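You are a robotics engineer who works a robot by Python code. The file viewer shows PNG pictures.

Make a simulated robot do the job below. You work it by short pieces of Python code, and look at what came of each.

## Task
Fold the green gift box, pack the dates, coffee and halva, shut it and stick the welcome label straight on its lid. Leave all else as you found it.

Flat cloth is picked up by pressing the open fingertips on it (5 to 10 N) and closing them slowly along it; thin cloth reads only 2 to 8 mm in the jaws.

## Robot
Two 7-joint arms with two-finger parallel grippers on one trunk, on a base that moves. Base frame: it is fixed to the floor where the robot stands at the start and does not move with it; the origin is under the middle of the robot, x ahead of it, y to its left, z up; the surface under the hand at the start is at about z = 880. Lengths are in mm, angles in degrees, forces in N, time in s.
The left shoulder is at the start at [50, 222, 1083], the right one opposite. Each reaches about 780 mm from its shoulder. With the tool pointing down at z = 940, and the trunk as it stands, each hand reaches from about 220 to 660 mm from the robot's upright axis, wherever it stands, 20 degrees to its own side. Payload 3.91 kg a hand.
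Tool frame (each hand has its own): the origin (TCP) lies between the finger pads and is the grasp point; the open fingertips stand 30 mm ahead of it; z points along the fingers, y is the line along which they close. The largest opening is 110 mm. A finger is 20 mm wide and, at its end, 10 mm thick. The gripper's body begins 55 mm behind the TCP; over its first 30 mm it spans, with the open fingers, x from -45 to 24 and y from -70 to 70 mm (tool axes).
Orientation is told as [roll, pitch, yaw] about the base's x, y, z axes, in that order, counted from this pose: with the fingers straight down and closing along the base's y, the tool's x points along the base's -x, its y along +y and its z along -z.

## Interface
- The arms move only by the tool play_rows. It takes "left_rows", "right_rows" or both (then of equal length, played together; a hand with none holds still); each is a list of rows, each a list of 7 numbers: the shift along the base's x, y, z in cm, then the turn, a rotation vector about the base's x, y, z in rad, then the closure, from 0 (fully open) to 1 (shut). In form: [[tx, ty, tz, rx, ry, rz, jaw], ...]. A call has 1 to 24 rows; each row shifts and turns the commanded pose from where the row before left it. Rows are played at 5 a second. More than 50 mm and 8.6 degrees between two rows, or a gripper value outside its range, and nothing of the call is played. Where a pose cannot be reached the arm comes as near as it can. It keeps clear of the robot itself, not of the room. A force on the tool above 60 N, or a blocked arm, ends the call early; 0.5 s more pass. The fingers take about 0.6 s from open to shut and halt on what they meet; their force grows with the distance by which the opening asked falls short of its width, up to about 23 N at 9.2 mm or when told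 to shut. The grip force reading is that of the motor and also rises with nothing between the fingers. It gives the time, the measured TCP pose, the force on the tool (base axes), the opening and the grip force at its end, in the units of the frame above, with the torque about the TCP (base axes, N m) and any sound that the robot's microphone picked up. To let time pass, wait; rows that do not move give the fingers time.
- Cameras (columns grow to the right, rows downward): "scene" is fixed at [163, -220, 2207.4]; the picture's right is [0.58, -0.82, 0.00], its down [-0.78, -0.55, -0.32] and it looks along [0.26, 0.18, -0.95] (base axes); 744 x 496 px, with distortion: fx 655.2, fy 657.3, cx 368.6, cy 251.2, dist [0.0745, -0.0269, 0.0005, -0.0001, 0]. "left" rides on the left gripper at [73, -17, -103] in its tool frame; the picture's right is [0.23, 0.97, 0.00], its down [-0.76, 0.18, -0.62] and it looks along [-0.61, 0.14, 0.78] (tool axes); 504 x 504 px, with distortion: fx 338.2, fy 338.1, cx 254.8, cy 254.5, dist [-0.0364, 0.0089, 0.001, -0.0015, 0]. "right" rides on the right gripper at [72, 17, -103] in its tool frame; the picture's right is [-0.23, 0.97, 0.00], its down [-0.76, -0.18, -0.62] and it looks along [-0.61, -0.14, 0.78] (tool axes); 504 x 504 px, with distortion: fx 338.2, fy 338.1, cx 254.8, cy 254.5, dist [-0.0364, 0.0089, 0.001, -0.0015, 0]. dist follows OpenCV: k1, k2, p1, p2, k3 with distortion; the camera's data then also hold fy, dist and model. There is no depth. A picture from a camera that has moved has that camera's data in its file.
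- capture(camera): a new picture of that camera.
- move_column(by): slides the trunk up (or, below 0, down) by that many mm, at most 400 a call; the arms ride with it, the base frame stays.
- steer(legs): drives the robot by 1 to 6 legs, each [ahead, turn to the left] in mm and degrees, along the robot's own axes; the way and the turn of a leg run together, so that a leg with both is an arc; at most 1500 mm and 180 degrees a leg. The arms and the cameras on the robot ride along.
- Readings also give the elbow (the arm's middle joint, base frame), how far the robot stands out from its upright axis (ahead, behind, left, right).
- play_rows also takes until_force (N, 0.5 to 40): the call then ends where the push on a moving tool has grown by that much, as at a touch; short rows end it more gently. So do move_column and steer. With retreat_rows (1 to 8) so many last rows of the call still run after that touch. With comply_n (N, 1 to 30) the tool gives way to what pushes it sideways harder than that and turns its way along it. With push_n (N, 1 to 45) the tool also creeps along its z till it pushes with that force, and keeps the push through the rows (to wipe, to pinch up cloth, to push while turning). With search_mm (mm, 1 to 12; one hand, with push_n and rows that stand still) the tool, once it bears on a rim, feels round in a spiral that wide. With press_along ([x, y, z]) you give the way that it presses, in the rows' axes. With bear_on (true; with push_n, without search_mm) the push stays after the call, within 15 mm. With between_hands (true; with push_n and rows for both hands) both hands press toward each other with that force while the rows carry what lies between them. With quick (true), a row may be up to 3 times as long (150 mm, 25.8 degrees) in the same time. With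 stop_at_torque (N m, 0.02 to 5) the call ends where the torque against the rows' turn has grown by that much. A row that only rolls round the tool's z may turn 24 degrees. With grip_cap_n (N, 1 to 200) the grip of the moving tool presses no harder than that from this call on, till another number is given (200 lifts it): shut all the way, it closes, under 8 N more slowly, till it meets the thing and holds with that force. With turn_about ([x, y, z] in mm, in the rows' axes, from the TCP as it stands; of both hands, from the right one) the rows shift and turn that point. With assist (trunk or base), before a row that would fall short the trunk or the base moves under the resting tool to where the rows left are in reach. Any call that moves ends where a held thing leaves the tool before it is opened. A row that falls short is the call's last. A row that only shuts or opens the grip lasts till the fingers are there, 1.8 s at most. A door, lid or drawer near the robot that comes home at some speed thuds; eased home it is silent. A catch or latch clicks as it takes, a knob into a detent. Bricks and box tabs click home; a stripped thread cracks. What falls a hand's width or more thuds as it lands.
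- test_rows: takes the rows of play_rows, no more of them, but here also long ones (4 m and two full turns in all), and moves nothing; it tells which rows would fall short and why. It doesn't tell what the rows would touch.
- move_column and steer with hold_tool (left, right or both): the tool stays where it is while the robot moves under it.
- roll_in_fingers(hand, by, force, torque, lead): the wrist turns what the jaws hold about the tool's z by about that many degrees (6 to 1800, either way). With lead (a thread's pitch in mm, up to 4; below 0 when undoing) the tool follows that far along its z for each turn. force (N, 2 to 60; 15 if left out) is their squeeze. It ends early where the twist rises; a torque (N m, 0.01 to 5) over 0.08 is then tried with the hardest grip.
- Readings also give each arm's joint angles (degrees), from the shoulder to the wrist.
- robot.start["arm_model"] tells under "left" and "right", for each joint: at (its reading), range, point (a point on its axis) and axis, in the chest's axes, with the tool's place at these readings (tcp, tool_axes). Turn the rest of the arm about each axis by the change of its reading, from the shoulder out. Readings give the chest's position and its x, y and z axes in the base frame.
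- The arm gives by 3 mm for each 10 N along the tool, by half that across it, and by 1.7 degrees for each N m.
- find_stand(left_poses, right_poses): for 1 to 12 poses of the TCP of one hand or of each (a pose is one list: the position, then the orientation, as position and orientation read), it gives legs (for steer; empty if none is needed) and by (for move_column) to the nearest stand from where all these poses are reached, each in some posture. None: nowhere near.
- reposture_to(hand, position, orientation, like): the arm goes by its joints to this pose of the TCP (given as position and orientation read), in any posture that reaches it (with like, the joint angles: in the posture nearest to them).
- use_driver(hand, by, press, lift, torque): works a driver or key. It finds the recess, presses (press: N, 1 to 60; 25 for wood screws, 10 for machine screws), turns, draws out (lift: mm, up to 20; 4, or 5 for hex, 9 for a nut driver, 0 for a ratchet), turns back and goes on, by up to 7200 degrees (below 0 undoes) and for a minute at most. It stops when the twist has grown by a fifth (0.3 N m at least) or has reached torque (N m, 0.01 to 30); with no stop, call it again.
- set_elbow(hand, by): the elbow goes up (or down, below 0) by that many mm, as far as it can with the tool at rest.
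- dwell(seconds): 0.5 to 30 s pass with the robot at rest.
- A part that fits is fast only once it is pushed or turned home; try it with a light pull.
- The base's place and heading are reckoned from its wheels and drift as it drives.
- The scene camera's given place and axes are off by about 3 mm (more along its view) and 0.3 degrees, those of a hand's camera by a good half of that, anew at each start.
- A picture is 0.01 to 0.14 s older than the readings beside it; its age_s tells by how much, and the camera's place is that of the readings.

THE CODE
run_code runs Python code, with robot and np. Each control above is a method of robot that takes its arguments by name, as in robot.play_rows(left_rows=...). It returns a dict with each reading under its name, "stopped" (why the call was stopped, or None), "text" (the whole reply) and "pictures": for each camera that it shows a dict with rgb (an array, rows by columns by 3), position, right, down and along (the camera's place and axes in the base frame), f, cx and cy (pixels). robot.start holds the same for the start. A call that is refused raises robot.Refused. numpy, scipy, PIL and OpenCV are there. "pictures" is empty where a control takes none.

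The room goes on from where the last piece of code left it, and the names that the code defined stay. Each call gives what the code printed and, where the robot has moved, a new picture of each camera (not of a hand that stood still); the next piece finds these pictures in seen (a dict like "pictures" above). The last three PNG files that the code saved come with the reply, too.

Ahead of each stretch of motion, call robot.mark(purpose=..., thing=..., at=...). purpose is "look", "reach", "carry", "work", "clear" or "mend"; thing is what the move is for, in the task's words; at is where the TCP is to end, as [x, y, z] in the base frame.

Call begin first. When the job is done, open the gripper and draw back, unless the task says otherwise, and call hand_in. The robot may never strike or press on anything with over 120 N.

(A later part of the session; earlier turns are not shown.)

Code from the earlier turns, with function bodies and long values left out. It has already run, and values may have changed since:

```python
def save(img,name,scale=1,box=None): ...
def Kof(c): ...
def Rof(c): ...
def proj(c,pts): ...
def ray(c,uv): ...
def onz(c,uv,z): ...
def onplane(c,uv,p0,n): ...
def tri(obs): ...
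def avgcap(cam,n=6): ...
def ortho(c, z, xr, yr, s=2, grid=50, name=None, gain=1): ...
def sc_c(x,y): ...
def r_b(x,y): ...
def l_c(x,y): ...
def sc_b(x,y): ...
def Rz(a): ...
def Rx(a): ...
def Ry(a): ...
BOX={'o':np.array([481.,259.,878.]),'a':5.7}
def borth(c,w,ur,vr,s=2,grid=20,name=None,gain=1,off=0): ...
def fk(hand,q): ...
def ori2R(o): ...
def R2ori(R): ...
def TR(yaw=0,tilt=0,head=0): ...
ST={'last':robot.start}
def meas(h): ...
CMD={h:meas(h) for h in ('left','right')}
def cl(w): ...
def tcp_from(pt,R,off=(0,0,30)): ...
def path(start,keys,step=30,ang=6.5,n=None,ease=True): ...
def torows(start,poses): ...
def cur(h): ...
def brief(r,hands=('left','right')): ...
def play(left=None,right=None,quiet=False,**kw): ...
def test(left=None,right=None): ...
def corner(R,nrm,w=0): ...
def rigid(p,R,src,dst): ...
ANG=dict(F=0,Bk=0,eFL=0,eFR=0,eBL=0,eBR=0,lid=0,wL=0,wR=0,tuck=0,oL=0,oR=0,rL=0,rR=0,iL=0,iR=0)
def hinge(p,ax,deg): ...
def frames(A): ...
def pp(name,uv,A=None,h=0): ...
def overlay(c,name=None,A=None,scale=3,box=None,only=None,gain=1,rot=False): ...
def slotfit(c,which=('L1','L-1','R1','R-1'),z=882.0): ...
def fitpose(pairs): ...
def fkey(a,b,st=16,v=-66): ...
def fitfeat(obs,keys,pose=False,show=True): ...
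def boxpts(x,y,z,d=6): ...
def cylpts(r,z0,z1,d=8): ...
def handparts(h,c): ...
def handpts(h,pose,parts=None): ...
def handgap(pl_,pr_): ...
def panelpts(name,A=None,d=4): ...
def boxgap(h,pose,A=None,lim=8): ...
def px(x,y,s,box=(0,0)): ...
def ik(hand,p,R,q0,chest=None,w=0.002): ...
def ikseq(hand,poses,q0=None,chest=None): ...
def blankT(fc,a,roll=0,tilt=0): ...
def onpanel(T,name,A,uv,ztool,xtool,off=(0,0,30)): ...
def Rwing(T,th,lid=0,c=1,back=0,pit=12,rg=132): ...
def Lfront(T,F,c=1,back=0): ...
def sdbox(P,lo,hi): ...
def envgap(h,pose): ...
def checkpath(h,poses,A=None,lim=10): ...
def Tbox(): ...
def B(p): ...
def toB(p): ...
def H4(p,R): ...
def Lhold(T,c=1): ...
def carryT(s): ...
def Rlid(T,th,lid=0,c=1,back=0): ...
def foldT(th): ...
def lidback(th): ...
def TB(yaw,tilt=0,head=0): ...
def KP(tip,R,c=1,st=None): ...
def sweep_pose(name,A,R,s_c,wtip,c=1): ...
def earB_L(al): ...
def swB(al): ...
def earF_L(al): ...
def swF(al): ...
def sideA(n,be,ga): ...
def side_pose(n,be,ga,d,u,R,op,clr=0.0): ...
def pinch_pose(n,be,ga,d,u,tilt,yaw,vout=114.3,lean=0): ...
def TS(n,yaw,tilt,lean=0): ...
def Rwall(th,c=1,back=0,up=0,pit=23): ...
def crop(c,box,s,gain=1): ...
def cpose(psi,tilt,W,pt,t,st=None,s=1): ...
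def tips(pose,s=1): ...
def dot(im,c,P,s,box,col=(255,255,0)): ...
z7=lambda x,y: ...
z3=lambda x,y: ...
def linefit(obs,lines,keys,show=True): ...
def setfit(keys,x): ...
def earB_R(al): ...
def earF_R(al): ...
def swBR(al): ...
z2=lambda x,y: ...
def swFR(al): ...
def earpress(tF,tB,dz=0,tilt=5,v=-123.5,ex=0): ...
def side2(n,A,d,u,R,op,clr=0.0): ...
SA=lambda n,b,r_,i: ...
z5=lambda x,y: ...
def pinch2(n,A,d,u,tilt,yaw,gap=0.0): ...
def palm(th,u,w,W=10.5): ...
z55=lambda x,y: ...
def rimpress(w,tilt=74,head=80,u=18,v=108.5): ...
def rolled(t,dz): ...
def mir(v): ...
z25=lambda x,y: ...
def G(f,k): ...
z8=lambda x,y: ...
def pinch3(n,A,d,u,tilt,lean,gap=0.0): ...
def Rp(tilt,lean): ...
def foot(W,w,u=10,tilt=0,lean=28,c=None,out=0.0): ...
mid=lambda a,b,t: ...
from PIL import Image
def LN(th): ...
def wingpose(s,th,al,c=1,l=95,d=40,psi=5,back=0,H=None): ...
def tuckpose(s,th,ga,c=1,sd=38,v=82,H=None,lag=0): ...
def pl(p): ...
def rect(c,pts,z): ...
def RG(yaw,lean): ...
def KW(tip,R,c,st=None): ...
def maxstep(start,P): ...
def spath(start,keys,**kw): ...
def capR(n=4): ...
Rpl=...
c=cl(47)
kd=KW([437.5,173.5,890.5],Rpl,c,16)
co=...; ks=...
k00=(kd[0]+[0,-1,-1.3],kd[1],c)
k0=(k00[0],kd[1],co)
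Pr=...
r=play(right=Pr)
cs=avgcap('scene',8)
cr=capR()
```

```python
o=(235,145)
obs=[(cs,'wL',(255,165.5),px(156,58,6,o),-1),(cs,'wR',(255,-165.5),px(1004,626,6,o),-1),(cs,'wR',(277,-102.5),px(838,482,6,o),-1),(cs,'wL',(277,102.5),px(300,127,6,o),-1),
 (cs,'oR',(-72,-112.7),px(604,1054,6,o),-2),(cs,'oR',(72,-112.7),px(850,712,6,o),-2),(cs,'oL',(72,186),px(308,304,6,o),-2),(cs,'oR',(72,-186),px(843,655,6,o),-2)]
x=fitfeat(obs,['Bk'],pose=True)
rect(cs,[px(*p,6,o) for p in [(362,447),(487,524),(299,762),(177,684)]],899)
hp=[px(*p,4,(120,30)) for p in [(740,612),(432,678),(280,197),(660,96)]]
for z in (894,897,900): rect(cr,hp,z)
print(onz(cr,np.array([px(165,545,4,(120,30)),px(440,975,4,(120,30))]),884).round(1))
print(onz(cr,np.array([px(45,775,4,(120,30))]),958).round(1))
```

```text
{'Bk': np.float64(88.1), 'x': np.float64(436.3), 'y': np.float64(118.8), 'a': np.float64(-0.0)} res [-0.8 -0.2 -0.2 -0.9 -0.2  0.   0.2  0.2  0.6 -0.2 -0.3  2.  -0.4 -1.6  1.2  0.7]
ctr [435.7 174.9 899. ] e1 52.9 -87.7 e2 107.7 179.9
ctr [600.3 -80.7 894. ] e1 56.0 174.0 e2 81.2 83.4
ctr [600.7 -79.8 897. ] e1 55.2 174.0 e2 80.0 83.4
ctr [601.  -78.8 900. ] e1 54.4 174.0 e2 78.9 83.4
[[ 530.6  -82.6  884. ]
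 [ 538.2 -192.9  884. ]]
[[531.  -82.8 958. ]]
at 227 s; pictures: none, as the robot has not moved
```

```python
BOX['o'][:2]=(433.5,119.8); BOX['a']=0.0; ANG['Bk']=88.2
Rg=RG(-96.3,0)
g=KW([601,-81,885.8],Rg,cl(72),20)
Pr=spath(cur('right'),[g]); Pr+=[g[:3]]+[(g[0],Rg,cl(46))]*2
robot.mark(purpose='reach',thing='coffee',at=[float(x) for x in g[0]])
r=play(right=Pr)
w0=r['right_width']
if r['stopped'] is None and 48<w0<60:
    c=cl(46); Rpl=RG(0,0)
    ks=[KW([601,-84,935],Rg,c,25),KW([592,-135,990],RG(-88,0),c,36),KW([495,-178,1000],RG(-58,0),c,44),KW([422,-105,1000],RG(-28,0),c,44),KW([422,10,998],RG(-6,0),c,44),KW([433,104,980],Rpl,c,34)]
    Pr=spath(cur('right'),ks,ang=7.5)
    checkpath('right',Pr,lim=18)
    robot.mark(purpose='carry',thing='coffee',at=[float(x) for x in ks[-1][0]])
    r=play(right=Pr)
```

```text
t 228.9 stopped: None
  right tcp [601.8 -78.2 919.1] ori [0.0, 0.2, -96.4] tipB [ 168.3 -197.9    9.1] F [0.7, 0.6, 6.7] T [0.0, 0.07, 0.0] w 53.5 g 17.8 err [0.8 2.8 3.3]
     q [98.0, 1.6, -107.0, 34.5, -71.6, 87.2, -52.4] elb [348.3, -212.5, 1117.1]
  >> right joints allow a turn about the tool's z of: [230.0, -120.0]
  chest [-0.8, -0.1, 1080.2]
right 20 {'stand': 14, 'table': 19, 'tray': -1, 'card': 123}
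t 233.4 stopped: None
  right tcp [ 433.5  106.6 1010.6] ori [0.2, 0.1, -0.2] tipB [ -0.1 -13.1 100.6] F [-0.2, 0.2, -0.6] T [-0.02, 0.01, -0.01] w 53.5 g 18.3 err [0.5 2.6 0.6]
     q [110.5, -8.3, -94.5, 63.2, -68.4, 92.5, -108.6] elb [323.3, -159.6, 1179.3]
  >> right joints allow a turn about the tool's z of: [290.0, -60.0]
  chest [0.8, 0.4, 1077.8]
at 233 s; pictures: scene, right
```

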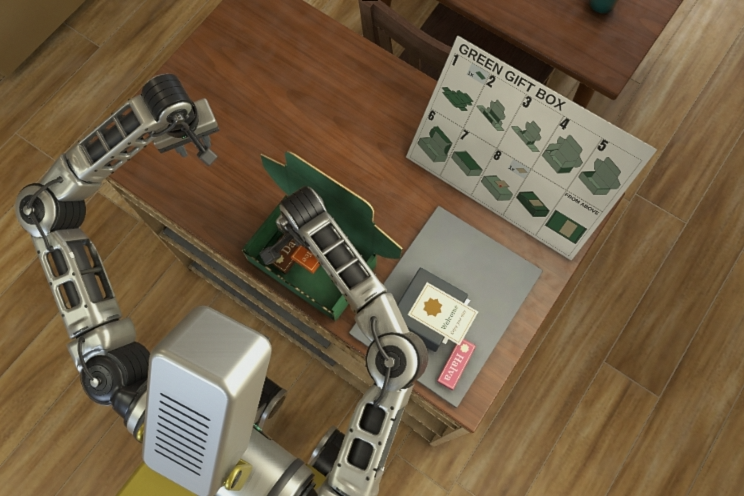

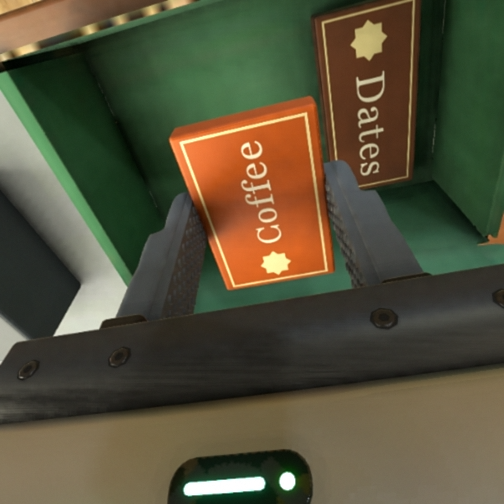

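```python
cr=capR(); CMD['right']=meas('right')
Image.fromarray(crop(cr,(150,0,480,310),3,1.5)).save('b.png')
overlay(cr,'a.png',scale=2,box=(0,0,504,340),gain=1.4,only=['base','F','Bk','oL','rL','iL','oR','rR','iR','slot'])
```

```text
at 233 s; pictures: b.png, a.png
```

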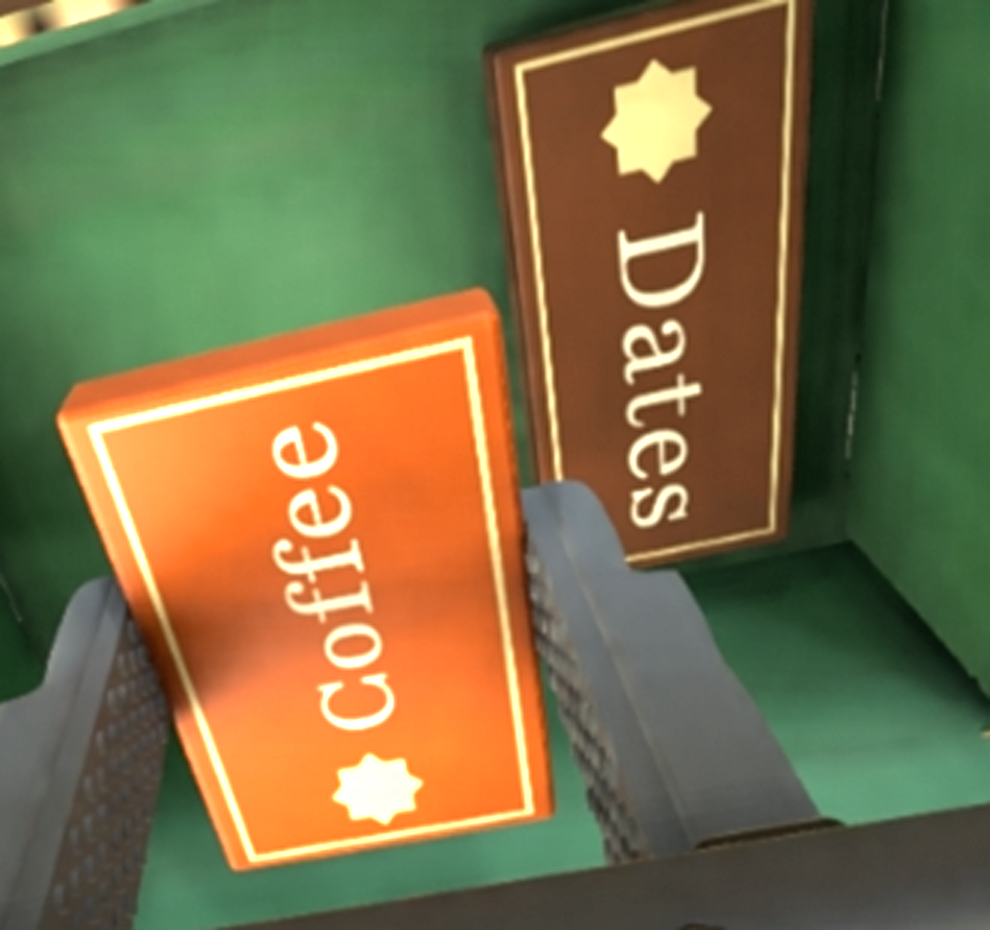

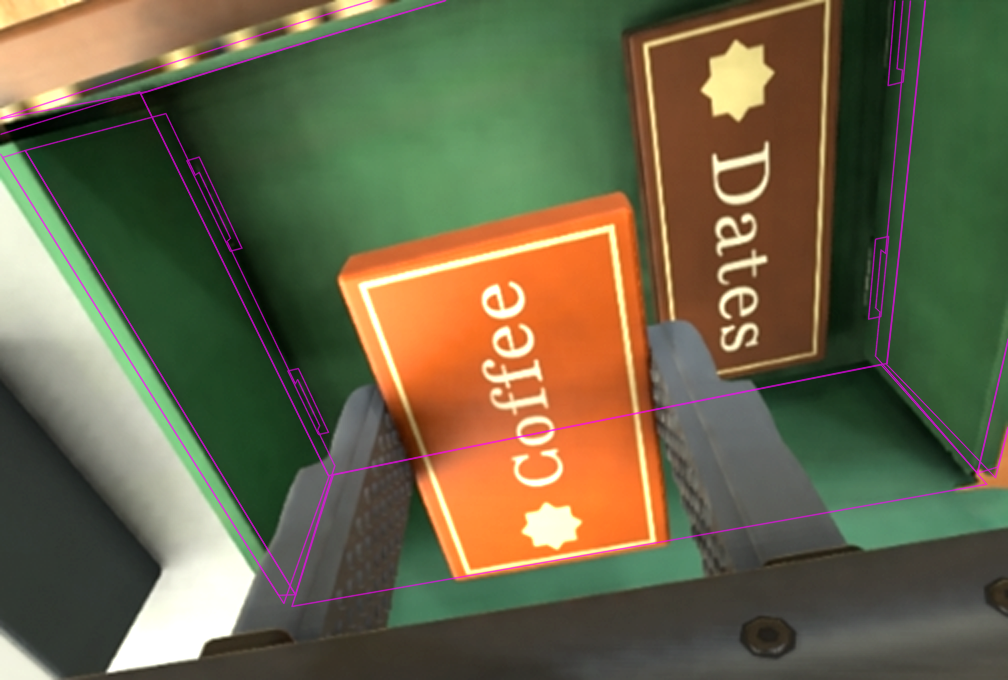

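```python
o=(150,0)
hp=[px(*p,3,o) for p in [(553,817),(234,871),(57,417),(498,314)]]
for z in (986,988,990): rect(cr,hp,z)
top=onz(cr,np.array(hp[2:]),988)
for zb in (972,975,978):
    bot=top.copy(); bot[:,2]=zb; print(zb,((proj(cr,bot)-o+.5)*3-.5).round(0).tolist())
print('dates right edge top',onz(cr,np.array([px(497,58,3,o),px(540,480,3,o)]),899).round(1),'bottom',onz(cr,np.array([px(485,50,3,o),px(526,430,3,o)]),883).round(1))
print('dates left',onz(cr,np.array([px(812,10,3,o),px(787,535,3,o)]),899).round(1))
print('right rim inner/outer',onz(cr,np.array([px(20,150,2),px(262,555,2),px(0,178,2),px(250,580,2)]),955).round(1))
print('floor corners',onz(cr,np.array([px(848,540,3,o),px(886,20,3,o),px(222,260,2),px(312,410,2)]),883).round(1))
```

```text
ctr [439.5 105.1 986. ] e1 55.7 -90.5 e2 82.1 179.5
ctr [438.3 105.4 988. ] e1 54.8 -90.5 e2 80.8 179.5
ctr [437.1 105.6 990. ] e1 54.0 -90.5 e2 79.5 179.5
972 [[80.0, 376.0], [480.0, 281.0]]
975 [[76.0, 383.0], [483.0, 287.0]]
978 [[72.0, 391.0], [486.0, 293.0]]
dates right edge top [[380.7 148.5 899. ]
 [460.9 147.7 899. ]] bottom [[380.3 148.6 883. ]
 [455.4 147.9 883. ]]
dates left [[385.7 202.7 899. ]
 [487.2 202.3 899. ]]
right rim inner/outer [[364.8  11.9 955. ]
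 [484.1  10.1 955. ]
 [368.5   4.  955. ]
 [493.3   1.3 955. ]]
floor corners [[501.4 223.7 883. ]
 [392.1 222.6 883. ]
 [412.4   7.9 883. ]
 [473.9  14.  883. ]]
at 233 s; pictures: none, as the robot has not moved
```

```python
c=cl(46); Rpl=RG(0.2,0)
kd=KW([432,108,887.3],Rpl,c,14)
Pr=spath(cur('right'),[KW([432.3,107.8,935],Rpl,c,24),kd])+[kd[:3]]
robot.mark(purpose='carry',thing='coffee',at=[float(x) for x in kd[0]])
r=play(right=Pr)
if r['stopped'] is None and abs(r['right_contact_force'][2])<9 and abs(r['right_position'][2]-kd[0][2])<3:
    co=cl(58.5); k0=(kd[0],kd[1],co)
    ks=[KW([432,107.5,940],Rpl,co,28),KW([428,92,985],RG(0,0),co,36),KW([418,-20,1000],RG(2,0),cl(56),44),KW([415,-170,998],RG(4,0),cl(54),44),KW([420,-246,980],RG(5.5,0),cl(52),34)]
    Pr=[k0,k0]+spath(k0,ks,ang=7.5)
    checkpath('right',Pr[4:],lim=15)
    robot.mark(purpose='reach',thing='halva (after letting go of the coffee)',at=[float(x) for x in ks[-1][0]])
    r=play(right=Pr)
```

```text
t 235.4 stopped: None
  right tcp [431.6 107.3 917.5] ori [0.2, 0.1, 0.4] tipB [ -2.  -12.4   7.5] F [0.6, 0.5, -0.1] T [-0.01, 0.02, 0.01] w 53.5 g 17.8 err [-0.4 -0.7  0.2]
     q [102.7, -7.5, -101.5, 69.3, -73.4, 82.3, -105.9] elb [333.9, -163.1, 1138.3]
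  >> right joints allow a turn about the tool's z of: [290.0, -60.0]
  chest [0.8, 0.5, 1078.2]
right 12 {'stand': 20, 'table': 76, 'tray': 80, 'card': 323}
t 239.0 stopped: None
  right tcp [ 419.5 -248.3 1009. ] ori [0.1, 0.0, 5.7] tipB [ -14. -368.   99.] F [-0.4, -0.7, 1.3] T [-0.04, 0.01, 0.0] w 52.2 g 0.0 err [-0.5 -2.3 -1. ]
     q [114.2, 54.7, -97.7, 104.5, -73.4, 98.2, -135.8] elb [221.6, -454.2, 1153.6]
  >> right joints allow a turn about the tool's z of: [320.0, -30.0]
  chest [0.9, 0.5, 1076.7]
at 239 s; pictures: scene, right
```

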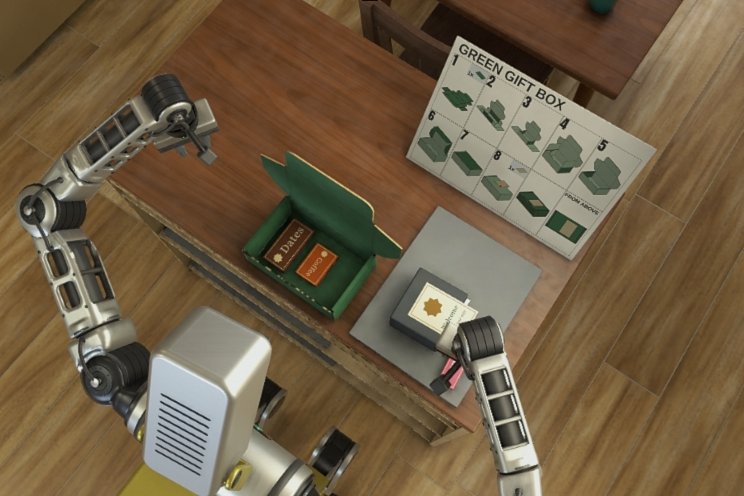

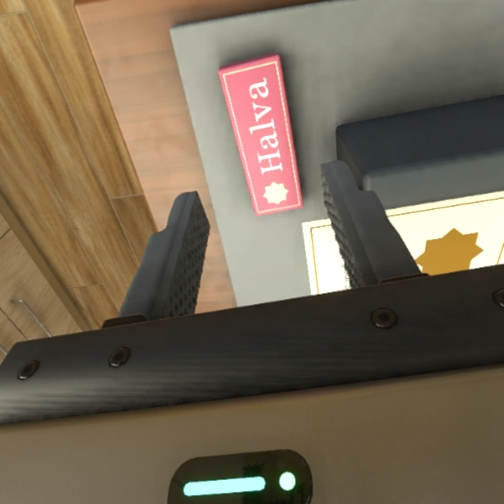

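```python
cr=capR(); cs=avgcap('scene',8); CMD['right']=meas('right')
Image.fromarray(crop(cr,(200,40,504,300),3.5,1.0)).save('b.png')
Image.fromarray(crop(cs,(235,145,415,330),6,1.4)).save('a.png')
```

```text
at 239 s; pictures: b.png, a.png
```

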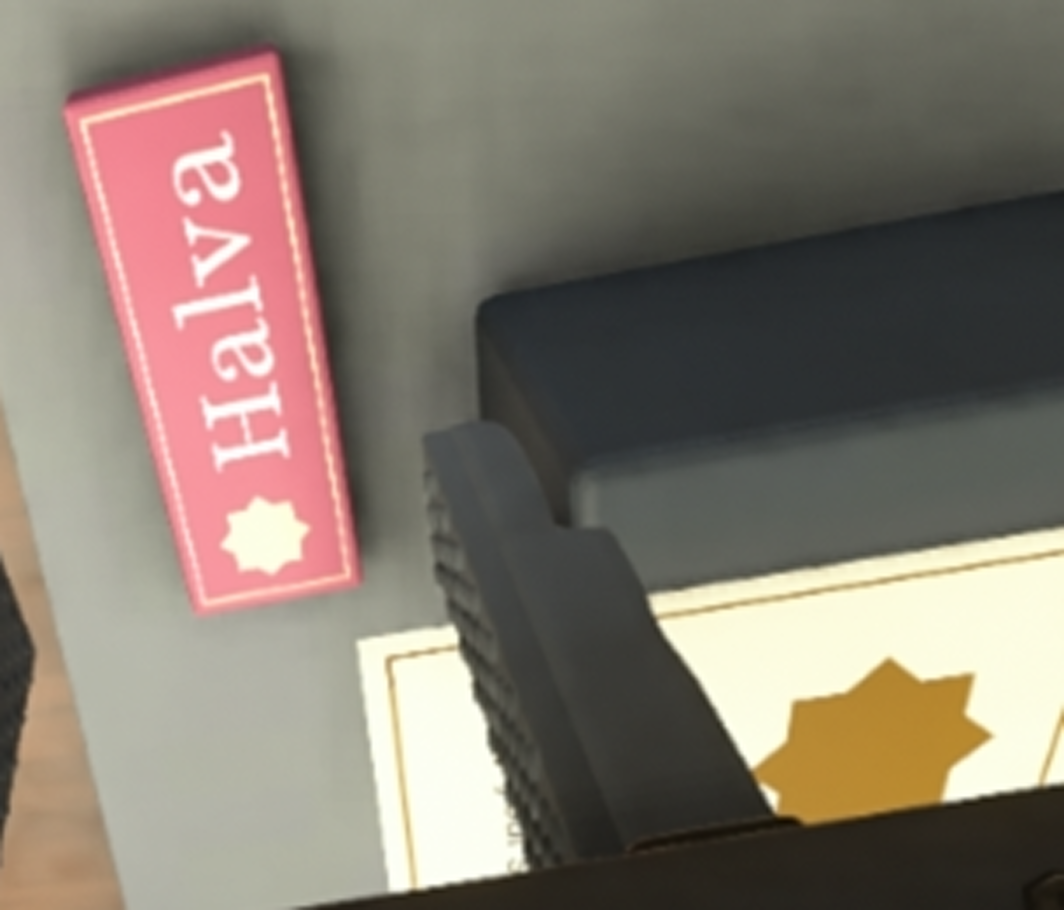

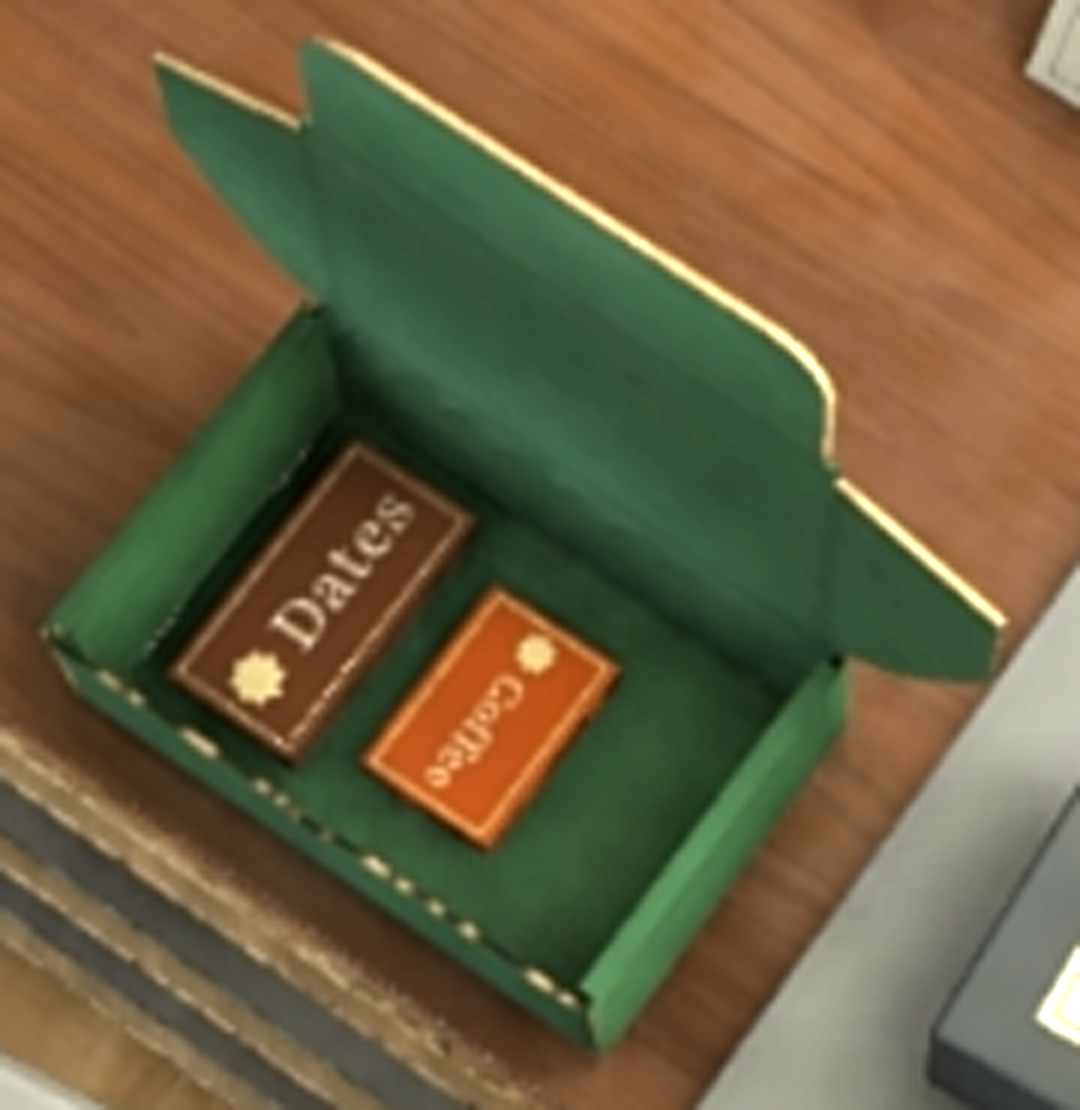

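```python
o=(200,40); s=3.5
hp=[px(*p,s,o) for p in [(363,582),(195,617),(65,107),(278,53)]]
for z in (894,897,900): rect(cr,hp,z)
for z in (955,958,961): print('label corner',onz(cr,np.array([px(357,641,s,o),px(1060,530,s,o),px(390,888,s,o)]),z).round(1).tolist())
print('stand bottom corner',onz(cr,np.array([px(480,300,s,o)]),883).round(1),'top',onz(cr,np.array([px(575,470,s,o)]),958).round(1))
o=(235,145)
rect(cs,[px(*p,6,o) for p in [(354,441),(478,518),(292,755),(169,677)]],899)
rect(cs,[px(*p,6,o) for p in [(497,587),(622,668),(487,849),(361,764)]],896)
```

```text
ctr [ 429.4 -244.4  894. ] e1 36.4 -83.9 e2 101.8 -174.8
ctr [ 428.2 -244.4  897. ] e1 35.9 -83.9 e2 100.4 -174.8
ctr [ 427.1 -244.4  900. ] e1 35.4 -83.9 e2 99.0 -174.8
label corner [[451.8, -228.5, 955.0], [444.8, -121.4, 955.0], [508.2, -224.5, 955.0]]
label corner [[449.8, -228.7, 958.0], [442.9, -123.7, 958.0], [505.1, -224.8, 958.0]]
label corner [[447.8, -229.0, 961.0], [441.0, -126.0, 961.0], [502.0, -225.1, 961.0]]
stand bottom corner [[ 424.9 -195.7  883. ]] top [[ 424.6 -196.8  958. ]]
ctr [436.  178.6 899. ] e1 52.9 -87.8 e2 107.3 -180.0
ctr [435.3 104.9 896. ] e1 53.9 -89.1 e2 79.6 -179.8
at 239 s; pictures: none, as the robot has not moved
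```

```python
Rg=RG(5.5,0)
g=KW([424,-245.8,887],Rg,cl(51),20)
Pr=spath(cur('right'),[KW([423,-246.5,950],Rg,cl(51),22),g]); Pr+=[g[:3]]+[(g[0],Rg,cl(28))]*2
robot.mark(purpose='reach',thing='halva',at=[float(x) for x in g[0]])
r=play(right=Pr)
w0=r['right_width']
if r['stopped'] is None and 30<w0<40:
    c=cl(28); Rpl=RG(0,0)
    ks=[KW([422,-252,905],Rg,c,16),KW([412,-260,950],Rg,c,28),KW([405,-235,995],RG(5,0),c,36),KW([410,-100,1002],RG(2,0),c,44),KW([429,44,982],Rpl,c,34)]
    Pr=spath(cur('right'),ks,ang=7.5)
    checkpath('right',Pr,lim=18)
    robot.mark(purpose='carry',thing='halva',at=[float(x) for x in ks[-1][0]])
    r=play(right=Pr)
```

```text
t 241.1 stopped: None
  right tcp [ 425.6 -244.6  918.4] ori [-0.1, -0.2, 5.6] tipB [  -7.8 -364.4    8.4] F [0.1, 0.8, 2.4] T [0.03, 0.04, 0.03] w 35.3 g 17.8 err [1.6 1.2 1.4]
     q [105.0, 55.5, -102.9, 107.8, -82.2, 86.9, -134.4] elb [229.9, -456.2, 1120.4]
  >> right joints allow a turn about the tool's z of: [310.0, -30.0]
  chest [0.8, 0.9, 1076.8]
right 14 {'stand': -11, 'table': 13, 'tray': -7, 'card': 298}
t 245.0 stopped: None
  right tcp [ 430.1   46.4 1013.5] ori [-0.2, 0.2, 0.3] tipB [ -3.5 -73.5 103.5] F [0.0, -0.7, -0.4] T [-0.01, 0.0, 0.0] w 35.3 g 17.6 err [1.1 2.4 1.5]
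     q [111.5, 3.9, -95.2, 77.6, -68.3, 91.4, -107.4] elb [329.3, -222.2, 1189.4]
  >> right joints allow a turn about the tool's z of: [310.0, -60.0]
  chest [-0.7, 0.4, 1081.9]
at 245 s; pictures: scene, right
```

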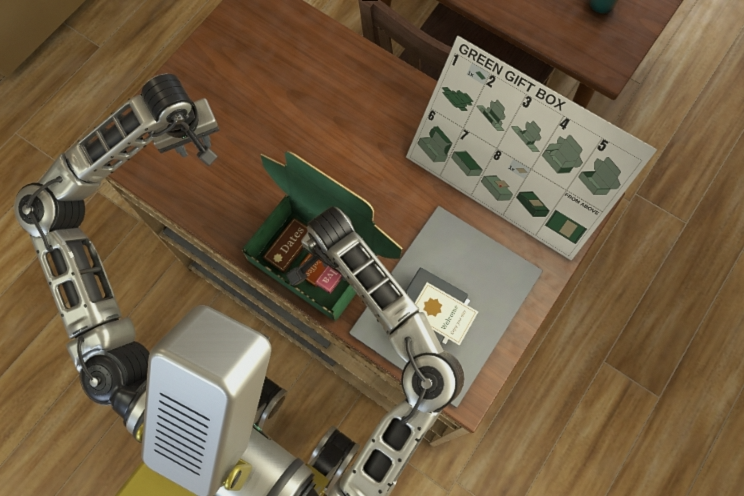

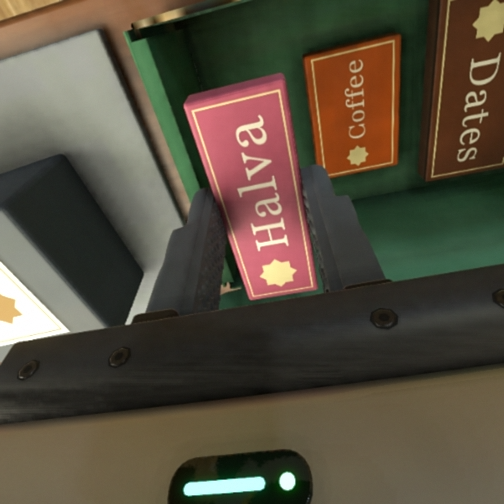

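```python
cr=capR()
Image.fromarray(crop(cr,(110,20,420,320),3.3,1.5)).save('b.png')
```

```text
at 245 s; pictures: b.png
```

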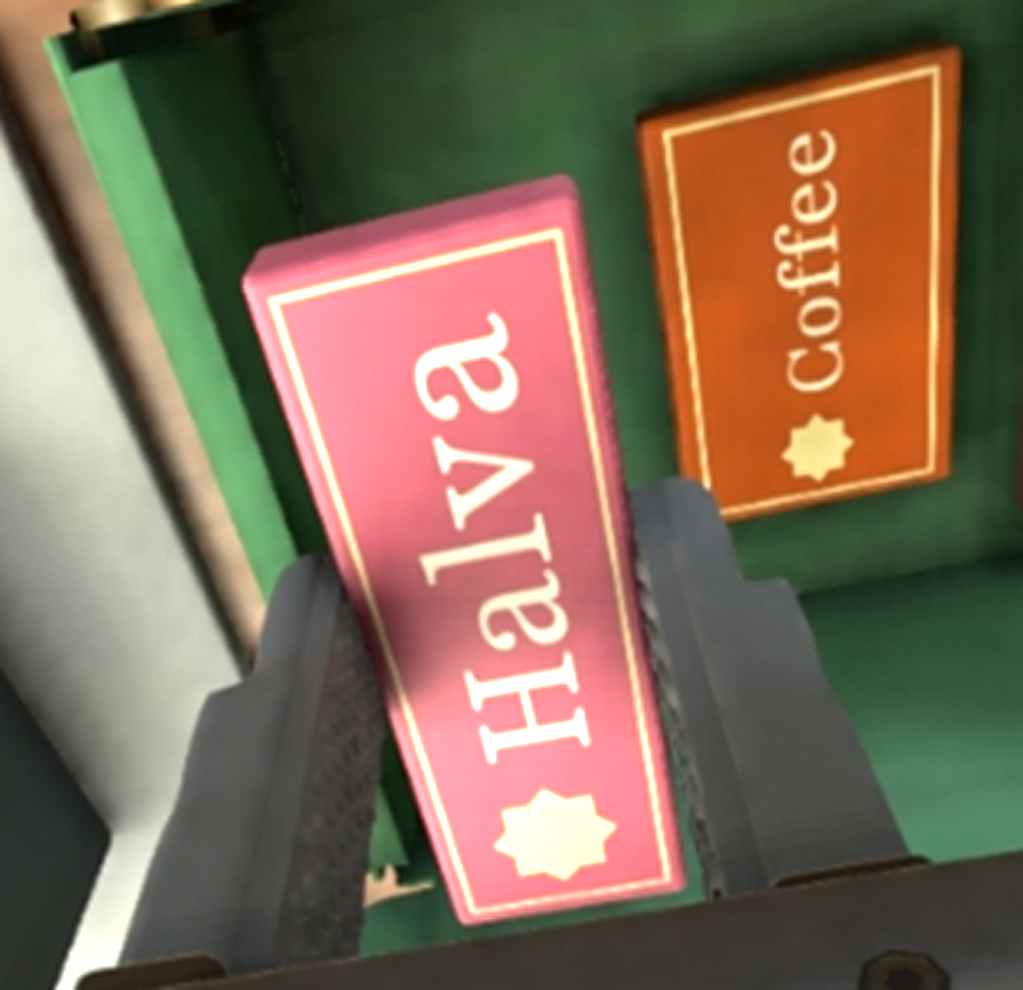

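```python
o=(110,20); s=3.3
hp=[px(*p,s,o) for p in [(686,887),(463,927),(242,283),(581,200)]]
for z in (989,992,995): rect(cr,hp,z)
top=onz(cr,np.array(hp[2:]),992)
for zb in (974,977,980):
    bot=top.copy(); bot[:,2]=zb; print(zb,((proj(cr,bot)-o+.5)*s-.5).round(0).tolist())
print('coffee',onz(cr,np.array([px(641,125,s,o),px(682,470,s,o),px(962,48,s,o),px(948,478,s,o)]),896).round(1).tolist())
print('rim inner/outer',onz(cr,np.array([px(120,62,s,o),px(298,552,s,o),px(70,75,s,o),px(262,598,s,o)]),955).round(1).tolist())
```

```text
ctr [435.2  45.6 989. ] e1 36.6 -89.2 e2 101.3 179.9
ctr [433.4  46.  992. ] e1 35.8 -89.2 e2 98.9 179.9
ctr [431.6  46.3 995. ] e1 34.9 -89.2 e2 96.5 179.9
974 [[268.0, 242.0], [570.0, 167.0]]
977 [[264.0, 248.0], [572.0, 172.0]]
980 [[260.0, 254.0], [573.0, 177.0]]
coffee [[394.2, 79.6, 896.0], [458.9, 79.1, 896.0], [394.2, 133.9, 896.0], [472.5, 133.2, 896.0]]
rim inner/outer [[363.4, 12.8, 955.0], [432.2, 12.9, 955.0], [363.3, 6.2, 955.0], [438.8, 4.5, 955.0]]
at 245 s; pictures: none, as the robot has not moved
```

```python
c=cl(28); Rpl=RG(0,0)
kd=KW([433,49,888.2],Rpl,c,14)
Pr=spath(cur('right'),[KW([432.5,48.5,950],Rpl,c,20),kd])+[kd[:3]]
robot.mark(purpose='carry',thing='halva',at=[float(x) for x in kd[0]])
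r=play(right=Pr)
if r['stopped'] is None and abs(r['right_contact_force'][2])<9 and abs(r['right_position'][2]-kd[0][2])<3:
    co=cl(39.5); k0=(kd[0],kd[1],co)
    ks=[KW([433,49,945],Rpl,co,28),KW([436,40,990],RG(-8,0),co,36),KW([445,5,1050],RG(-40,0),cl(36),40)]
    Pr=[k0,k0]+spath(k0,ks,ang=7.5)
    checkpath('right',Pr[4:],lim=15)
    robot.mark(purpose='clear',thing='halva',at=[float(x) for x in ks[-1][0]])
    r=play(right=Pr)
```

```text
t 247.0 stopped: None
  right tcp [434.   51.  918.2] ori [-0.2, 0.2, 0.3] tipB [  0.4 -68.9   8.2] F [0.5, -0.8, -0.5] T [-0.02, -0.02, 0.0] w 35.3 g 17.5 err [1. 2. 0.]
     q [102.6, 3.4, -100.9, 80.7, -75.9, 82.5, -105.2] elb [344.4, -218.2, 1140.1]
  >> right joints allow a turn about the tool's z of: [300.0, -60.0]
  chest [-0.7, 0.4, 1081.9]
0 [('finger', 'oR', 12.3), ('finger', 'rR', 5.3), ('finger', 'iR', 4.5)]
3 [('body', 'tuck', 10.1)]
4 [('body', 'tuck', 3.9)]
5 [('body', 'tuck', 1.2)]
6 [('body', 'tuck', 0.8)]
7 [('body', 'tuck', 2.1)]
right 8 {'stand': 92, 'table': 72, 'tray': 70, 'card': 318}
t 250.6 stopped: None
  right tcp [ 444.2    6.2 1080. ] ori [-0.3, 0.3, -40.0] tipB [  10.5 -113.6  170. ] F [-0.3, 0.3, -0.3] T [0.0, 0.0, 0.0] w 36.3 g 0.0 err [-0.8  1.2  0. ]
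     q [120.2, 8.1, -96.9, 72.9, -60.5, 96.7, -75.3] elb [308.2, -241.7, 1228.0]
  >> right joints allow a turn about the tool's z of: [270.0, -100.0]
  chest [-0.8, 0.4, 1081.7]
at 251 s; pictures: scene, right
```

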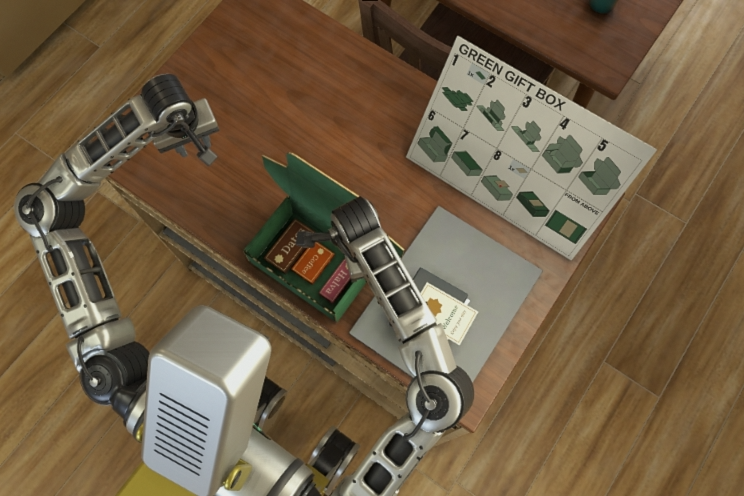

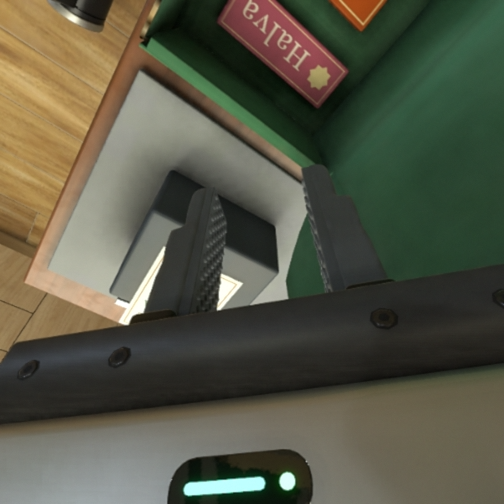

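```python
robot.mark(purpose='reach',thing='wings of the gift box lid',at=[399,6,1080])
r=robot.steer(legs=[[-45,0]]); ST['last']=r
CMD['left']=meas('left'); CMD['right']=meas('right')
brief(r); print(r['text'].split('robot x')[1][:120])
cs=avgcap('scene',8)
Image.fromarray(crop(cs,(235,145,415,330),6,1.4)).save('a.png')
```

```text
t 251.8 stopped: None
  left tcp [ 402.2  386.2 1106.7] ori [0.2, -8.1, 59.9] tipB [-29.3 270.1 197. ] F [0.3, 0.6, -0.6] T [0.02, -0.01, -0.01] w 35.9 g 0.0 err [0. 0. 0.]
     q [119.2, 58.8, -90.4, 83.8, -85.6, 115.5, -96.0] elb [153.6, 467.3, 1165.6]
  right tcp [ 398.3    6.  1081.2] ori [-0.2, 0.1, -39.8] tipB [ -35.3 -113.8  171.2] F [-0.5, 0.1, 0.3] T [0.02, -0.01, -0.02] w 36.3 g 0.1 err [0. 0. 0.]
     q [120.1, 8.2, -96.9, 73.1, -60.6, 96.7, -75.2] elb [260.1, -244.7, 1228.6]
  chest [-45.2, 0.1, 1080.8]
, y, heading: [-42.6, 1.0, -0.0]
stands out: [505.0, 293.0, 525.0, 308.0]
chest position: [-45.2, 0.1, 1080.8]
chest axe
at 252 s; pictures: scene, right, left, a.png
```

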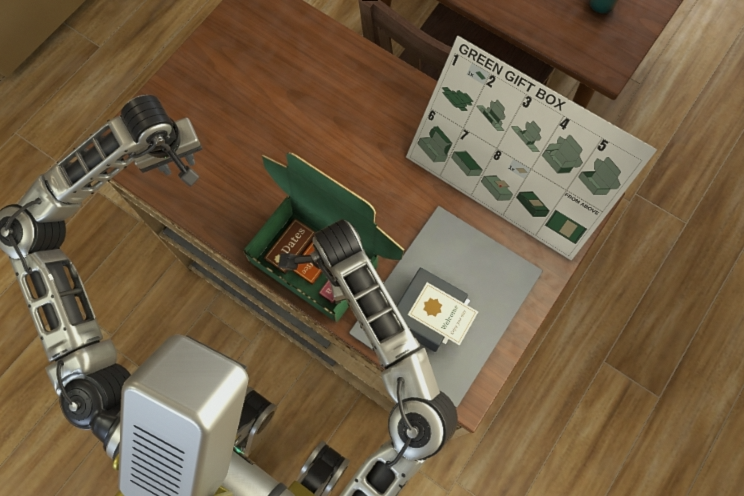

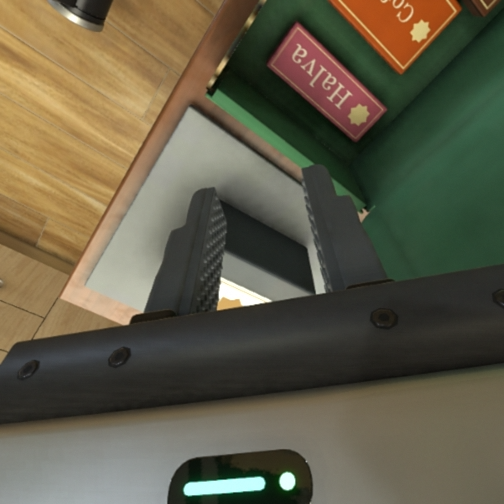

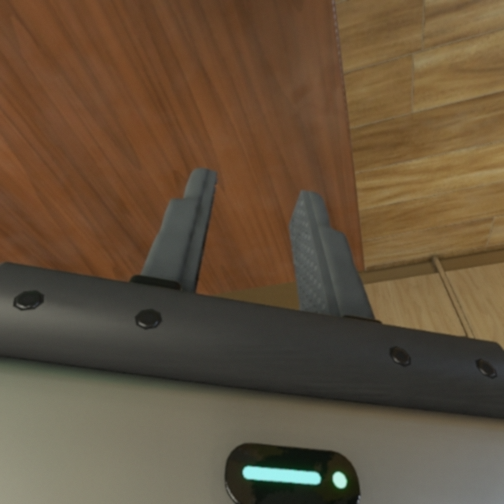

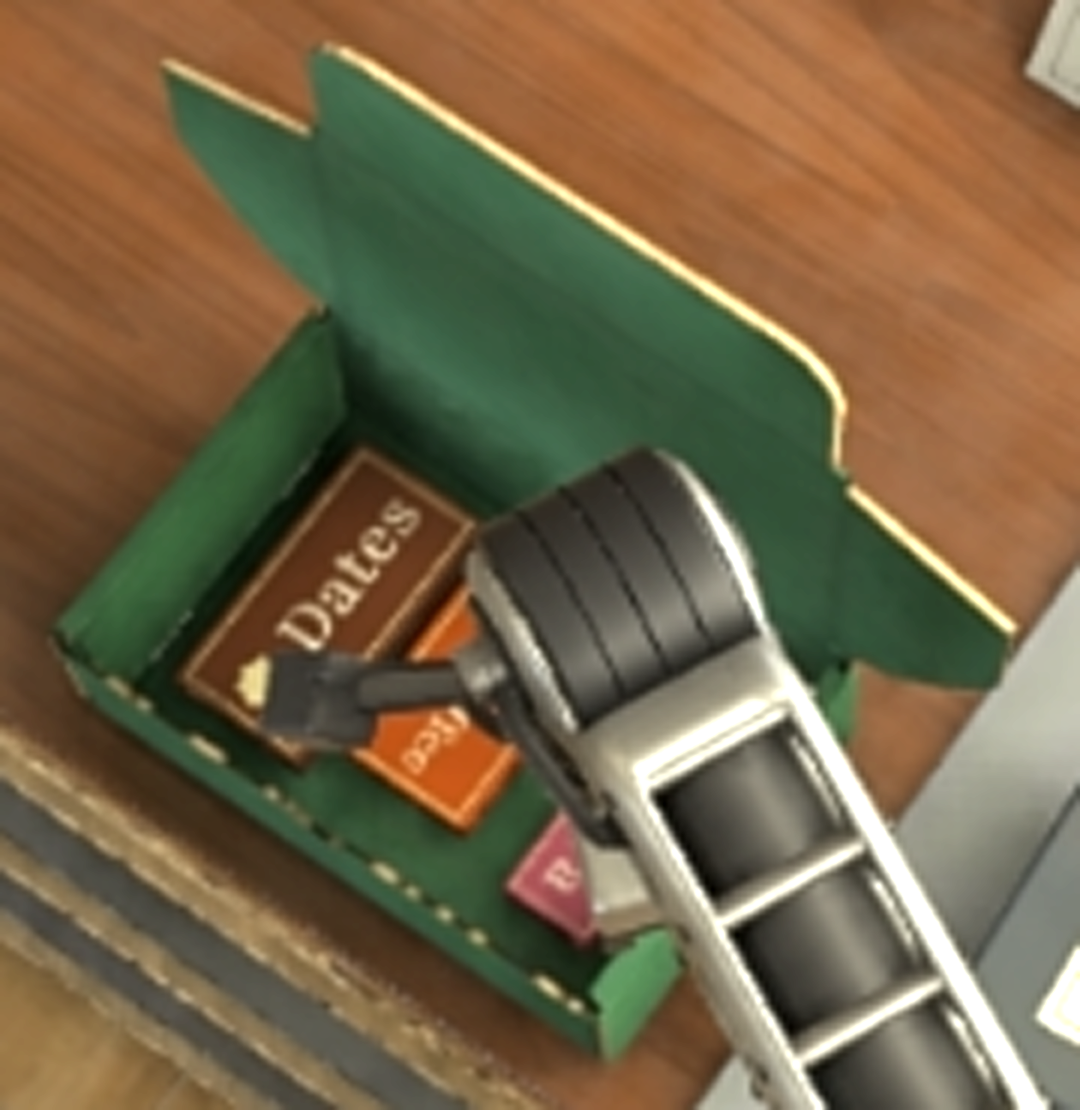

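```python
o=(235,145)
obs=[(cs,'wL',(255,165.5),px(164,65,6,o),-1),(cs,'wR',(255,-165.5),px(1014,635,6,o),-1),(cs,'wR',(277,-102.5),px(848,490,6,o),-1),(cs,'wL',(277,102.5),px(308,134,6,o),-1),
 (cs,'oR',(-72,-112.7),px(615,1061,6,o),-2),(cs,'oR',(72,-112.7),px(859,719,6,o),-2),(cs,'oL',(72,186),px(316,311,6,o),-2),(cs,'oR',(72,-186),px(852,662,6,o),-2)]
x=fitfeat(obs,['Bk'],pose=True)
BOX['o'][:2]=(x[1]-2.5,x[2]+1); BOX['a']=float(x[3]); ANG['Bk']=float(x[0])
HG=[74.3,0,75]
def WP(s,th,al,c=1,l=98,d=40,back=0,st=None):
    k=wingpose(s,th,al,c,l,d,0,back,HG); return k+(st,) if st else k
c36=cl(34)
preL=WP(1,-1,0,c36,back=42); preR=WP(-1,-1,0,c36,back=42)
Pl=spath(cur('left'),[KW([455,325,1098],RG(76,4),c36,36),preL],ang=7)
Pr=spath(cur('right'),[KW([440,-22,1088],RG(-64,0),c36,36),preR],ang=7)
n=max(len(Pl),len(Pr))
Pl=spath(cur('left'),[KW([455,325,1098],RG(76,4),c36,36),preL],n=n)
Pr=spath(cur('right'),[KW([440,-22,1088],RG(-64,0),c36,36),preR],n=n)
checkpath('left',Pl,lim=20); checkpath('right',Pr,lim=20); print(min(handgap(a,b)[0] for a,b in zip(Pl,Pr)))
test(Pl,Pr)
for h,s in (('left',1),('right',-1)):
    ikseq(h,[WP(s,-1,0,back=42),WP(s,-1,0),WP(s,5,50),WP(s,14,96),WP(s,48,92),WP(s,48,92,back=30)])
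```

```text
{'Bk': np.float64(88.2), 'x': np.float64(436.0), 'y': np.float64(114.8), 'a': np.float64(0.0)} res [-0.7 -0.  -0.2 -1.1 -0.3  0.   0.3  0.4  0.3 -0.2 -0.4  1.9 -0.3 -1.6  1.3  0.6]
left 9 {'stand': 350, 'table': 200, 'tray': 338, 'card': 335}
6 [('finger', 'wR', 15.9)]
7 [('finger', 'wR', 18.9)]
right 9 {'stand': 114, 'table': 179, 'tray': 159, 'card': 298}
89.0
right hand would fall short: row 9 (row 9: the arm is stretched; short by 8.0 mm and 2.0 degrees; the last pose is in reach with the trunk moved by 50.0 mm; with assist the robot looks for a place from which the rows are in reach)
[115.  24. -90.  42. -82. 114. -71.] err 0.0 elb [ 259.  326. 1197.] wr [ 514.  258. 1315.]
[111.  29. -90.  52. -81. 110. -66.] err 0.0 elb [ 257.  350. 1176.] wr [ 513.  258. 1273.]
[113.  40. -90.  77. -79. 104.  -2.] err 0.0 elb [ 225.  400. 1175.] wr [ 449.  244. 1269.]
[115.  46. -91.  95. -82.  96.  56.] err 0.0 elb [ 207.  421. 1173.] wr [ 392.  214. 1254.]
[ 106.   66.  -93.  138. -123.   79.   78.] err 0.0 elb [ 141.  485. 1118.] wr [ 245.  217. 1138.]
[ 109.   67.  -90.  142. -118.   83.   78.] err 0.0 elb [ 131.  489. 1126.] wr [ 222.  217. 1158.]
[ 116.  -15. -103.    8.  -66.  112.  -65.] err 5.1 elb [ 261. -124. 1199.] wr [ 508.  -29. 1313.]
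[ 114.   -6. -103.   28.  -65.  105.  -55.] err 0.0 elb [ 275. -170. 1196.] wr [ 514.  -27. 1273.]
[ 122.    5. -108.   60.  -59.   91.   12.] err 0.0 elb [ 260. -227. 1235.] wr [ 450.  -12. 1269.]
[ 131.    4. -115.   76.  -58.   77.   68.] err 0.0 elb [ 236. -225. 1269.] wr [ 392.   17. 1254.]
[ 133.    7. -115.  117. -107.   70.  116.] err 0.0 elb [ 229. -238. 1277.] wr [ 245.   14. 1138.]
[ 136.    7. -112.  119. -103.   72.  116.] err 0.0 elb [ 216. -242. 1290.] wr [ 223.   14. 1158.]
at 252 s; pictures: scene
```

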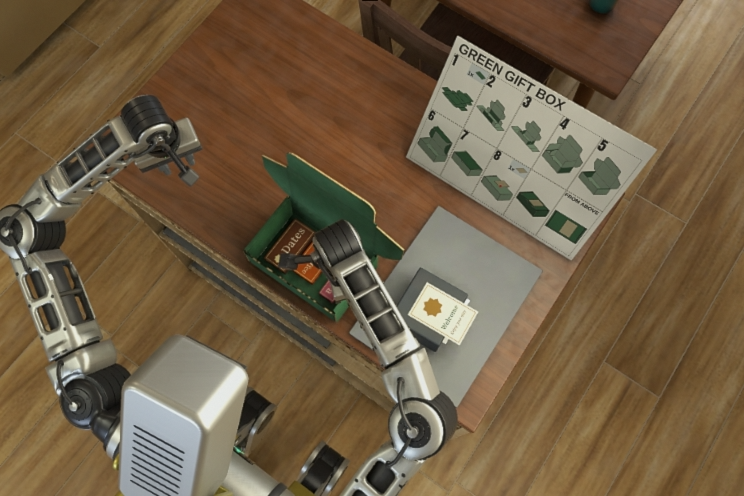

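```python
def pitched(k,deg):
    tip=k[0]+k[1][:,2]*30; R=Ry(-deg)@k[1]; return (tcp_from(tip,R),R,k[2])
preL=pitched(WP(1,-1.5,0,c36,d=48,back=33),6); preR=pitched(WP(-1,-1.5,0,c36,d=48,back=33),6)
mL=KW([455,330,1092],RG(76,4),c36,36); mR=KW([445,-28,1086],Ry(-5)@RG(-64,0),c36,36)
n=10
Pl=spath(cur('left'),[mL,preL],n=n); Pr=spath(cur('right'),[mR,preR],n=n)
checkpath('left',Pl,lim=10); checkpath('right',Pr,lim=10); print(min(handgap(a,b)[0] for a,b in zip(Pl,Pr)))
t=robot.test_rows(left_rows=torows(CMD['left'],Pl),right_rows=torows(CMD['right'],Pr)); print(t['text'])
if 'every row is in reach' in t['text']:
    robot.mark(purpose='reach',thing='wings of the gift box lid',at=[float(x) for x in preR[0]])
    r=play(Pl,Pr)
```

```text
left 10 {'stand': 349, 'table': 199, 'tray': 339, 'card': 335}
right 10 {'stand': 113, 'table': 178, 'tray': 158, 'card': 294}
105.0
every row is in reach
t 254.8 stopped: None
  left tcp [ 506.7  267.2 1115.6] ori [-4.3, 0.0, 89.7] tipB [ 75.6 151.3 205.7] F [0.7, -0.3, -0.1] T [0.01, -0.01, -0.02] w 34.2 g 0.1 err [-2.1  0.9 -0.3]
     q [121.8, 30.0, -106.5, 53.6, -69.6, 102.4, -68.0] elb [233.6, 355.7, 1218.5]
  right tcp [ 510.8  -34.4 1114.1] ori [4.3, 0.0, -90.1] tipB [  79.4 -150.2  204.2] F [0.5, 0.0, 0.2] T [0.03, 0.0, 0.03] w 34.3 g 0.2 err [ 1.8  0.3 -1.8]
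     q [118.9, -2.4, -104.7, 35.1, -63.3, 101.3, -52.8] elb [270.3, -188.9, 1220.7]
  >> left joints allow a turn about the tool's z of: [100.0, -250.0]
  >> right joints allow a turn about the tool's z of: [230.0, -120.0]
  chest [-45.2, 0.1, 1081.3]
at 255 s; pictures: scene, right, left
```

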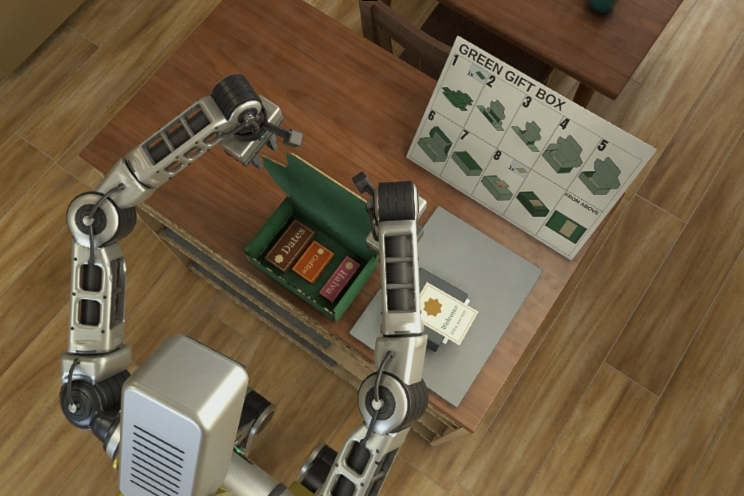

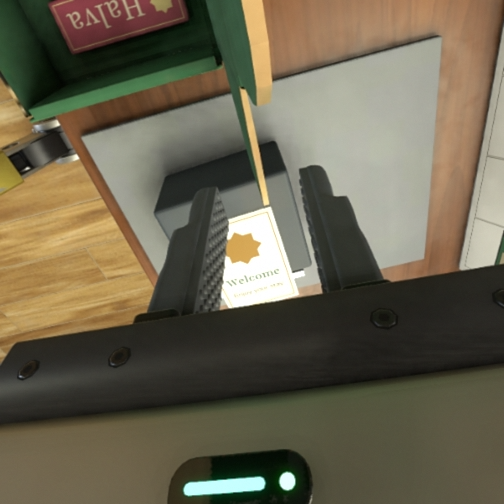

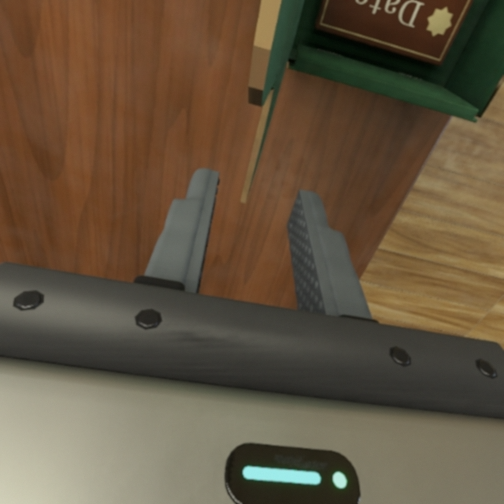

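```python
cr=capR(); cl_=avgcap('left',4); cs=avgcap('scene',8)
only=['base','F','Bk','oL','rL','iL','oR','rR','iR','lid','w','tuck']
overlay(cr,'a.png',scale=3,box=(0,0,350,260),gain=1.2,only=only)
overlay(cl_,'b.png',scale=3,box=(170,0,504,260),gain=1.5,only=only)
Image.fromarray(crop(cs,(235,145,415,330),6,1.4)).save('c.png')
```

```text
at 255 s; pictures: a.png, b.png, c.png
```

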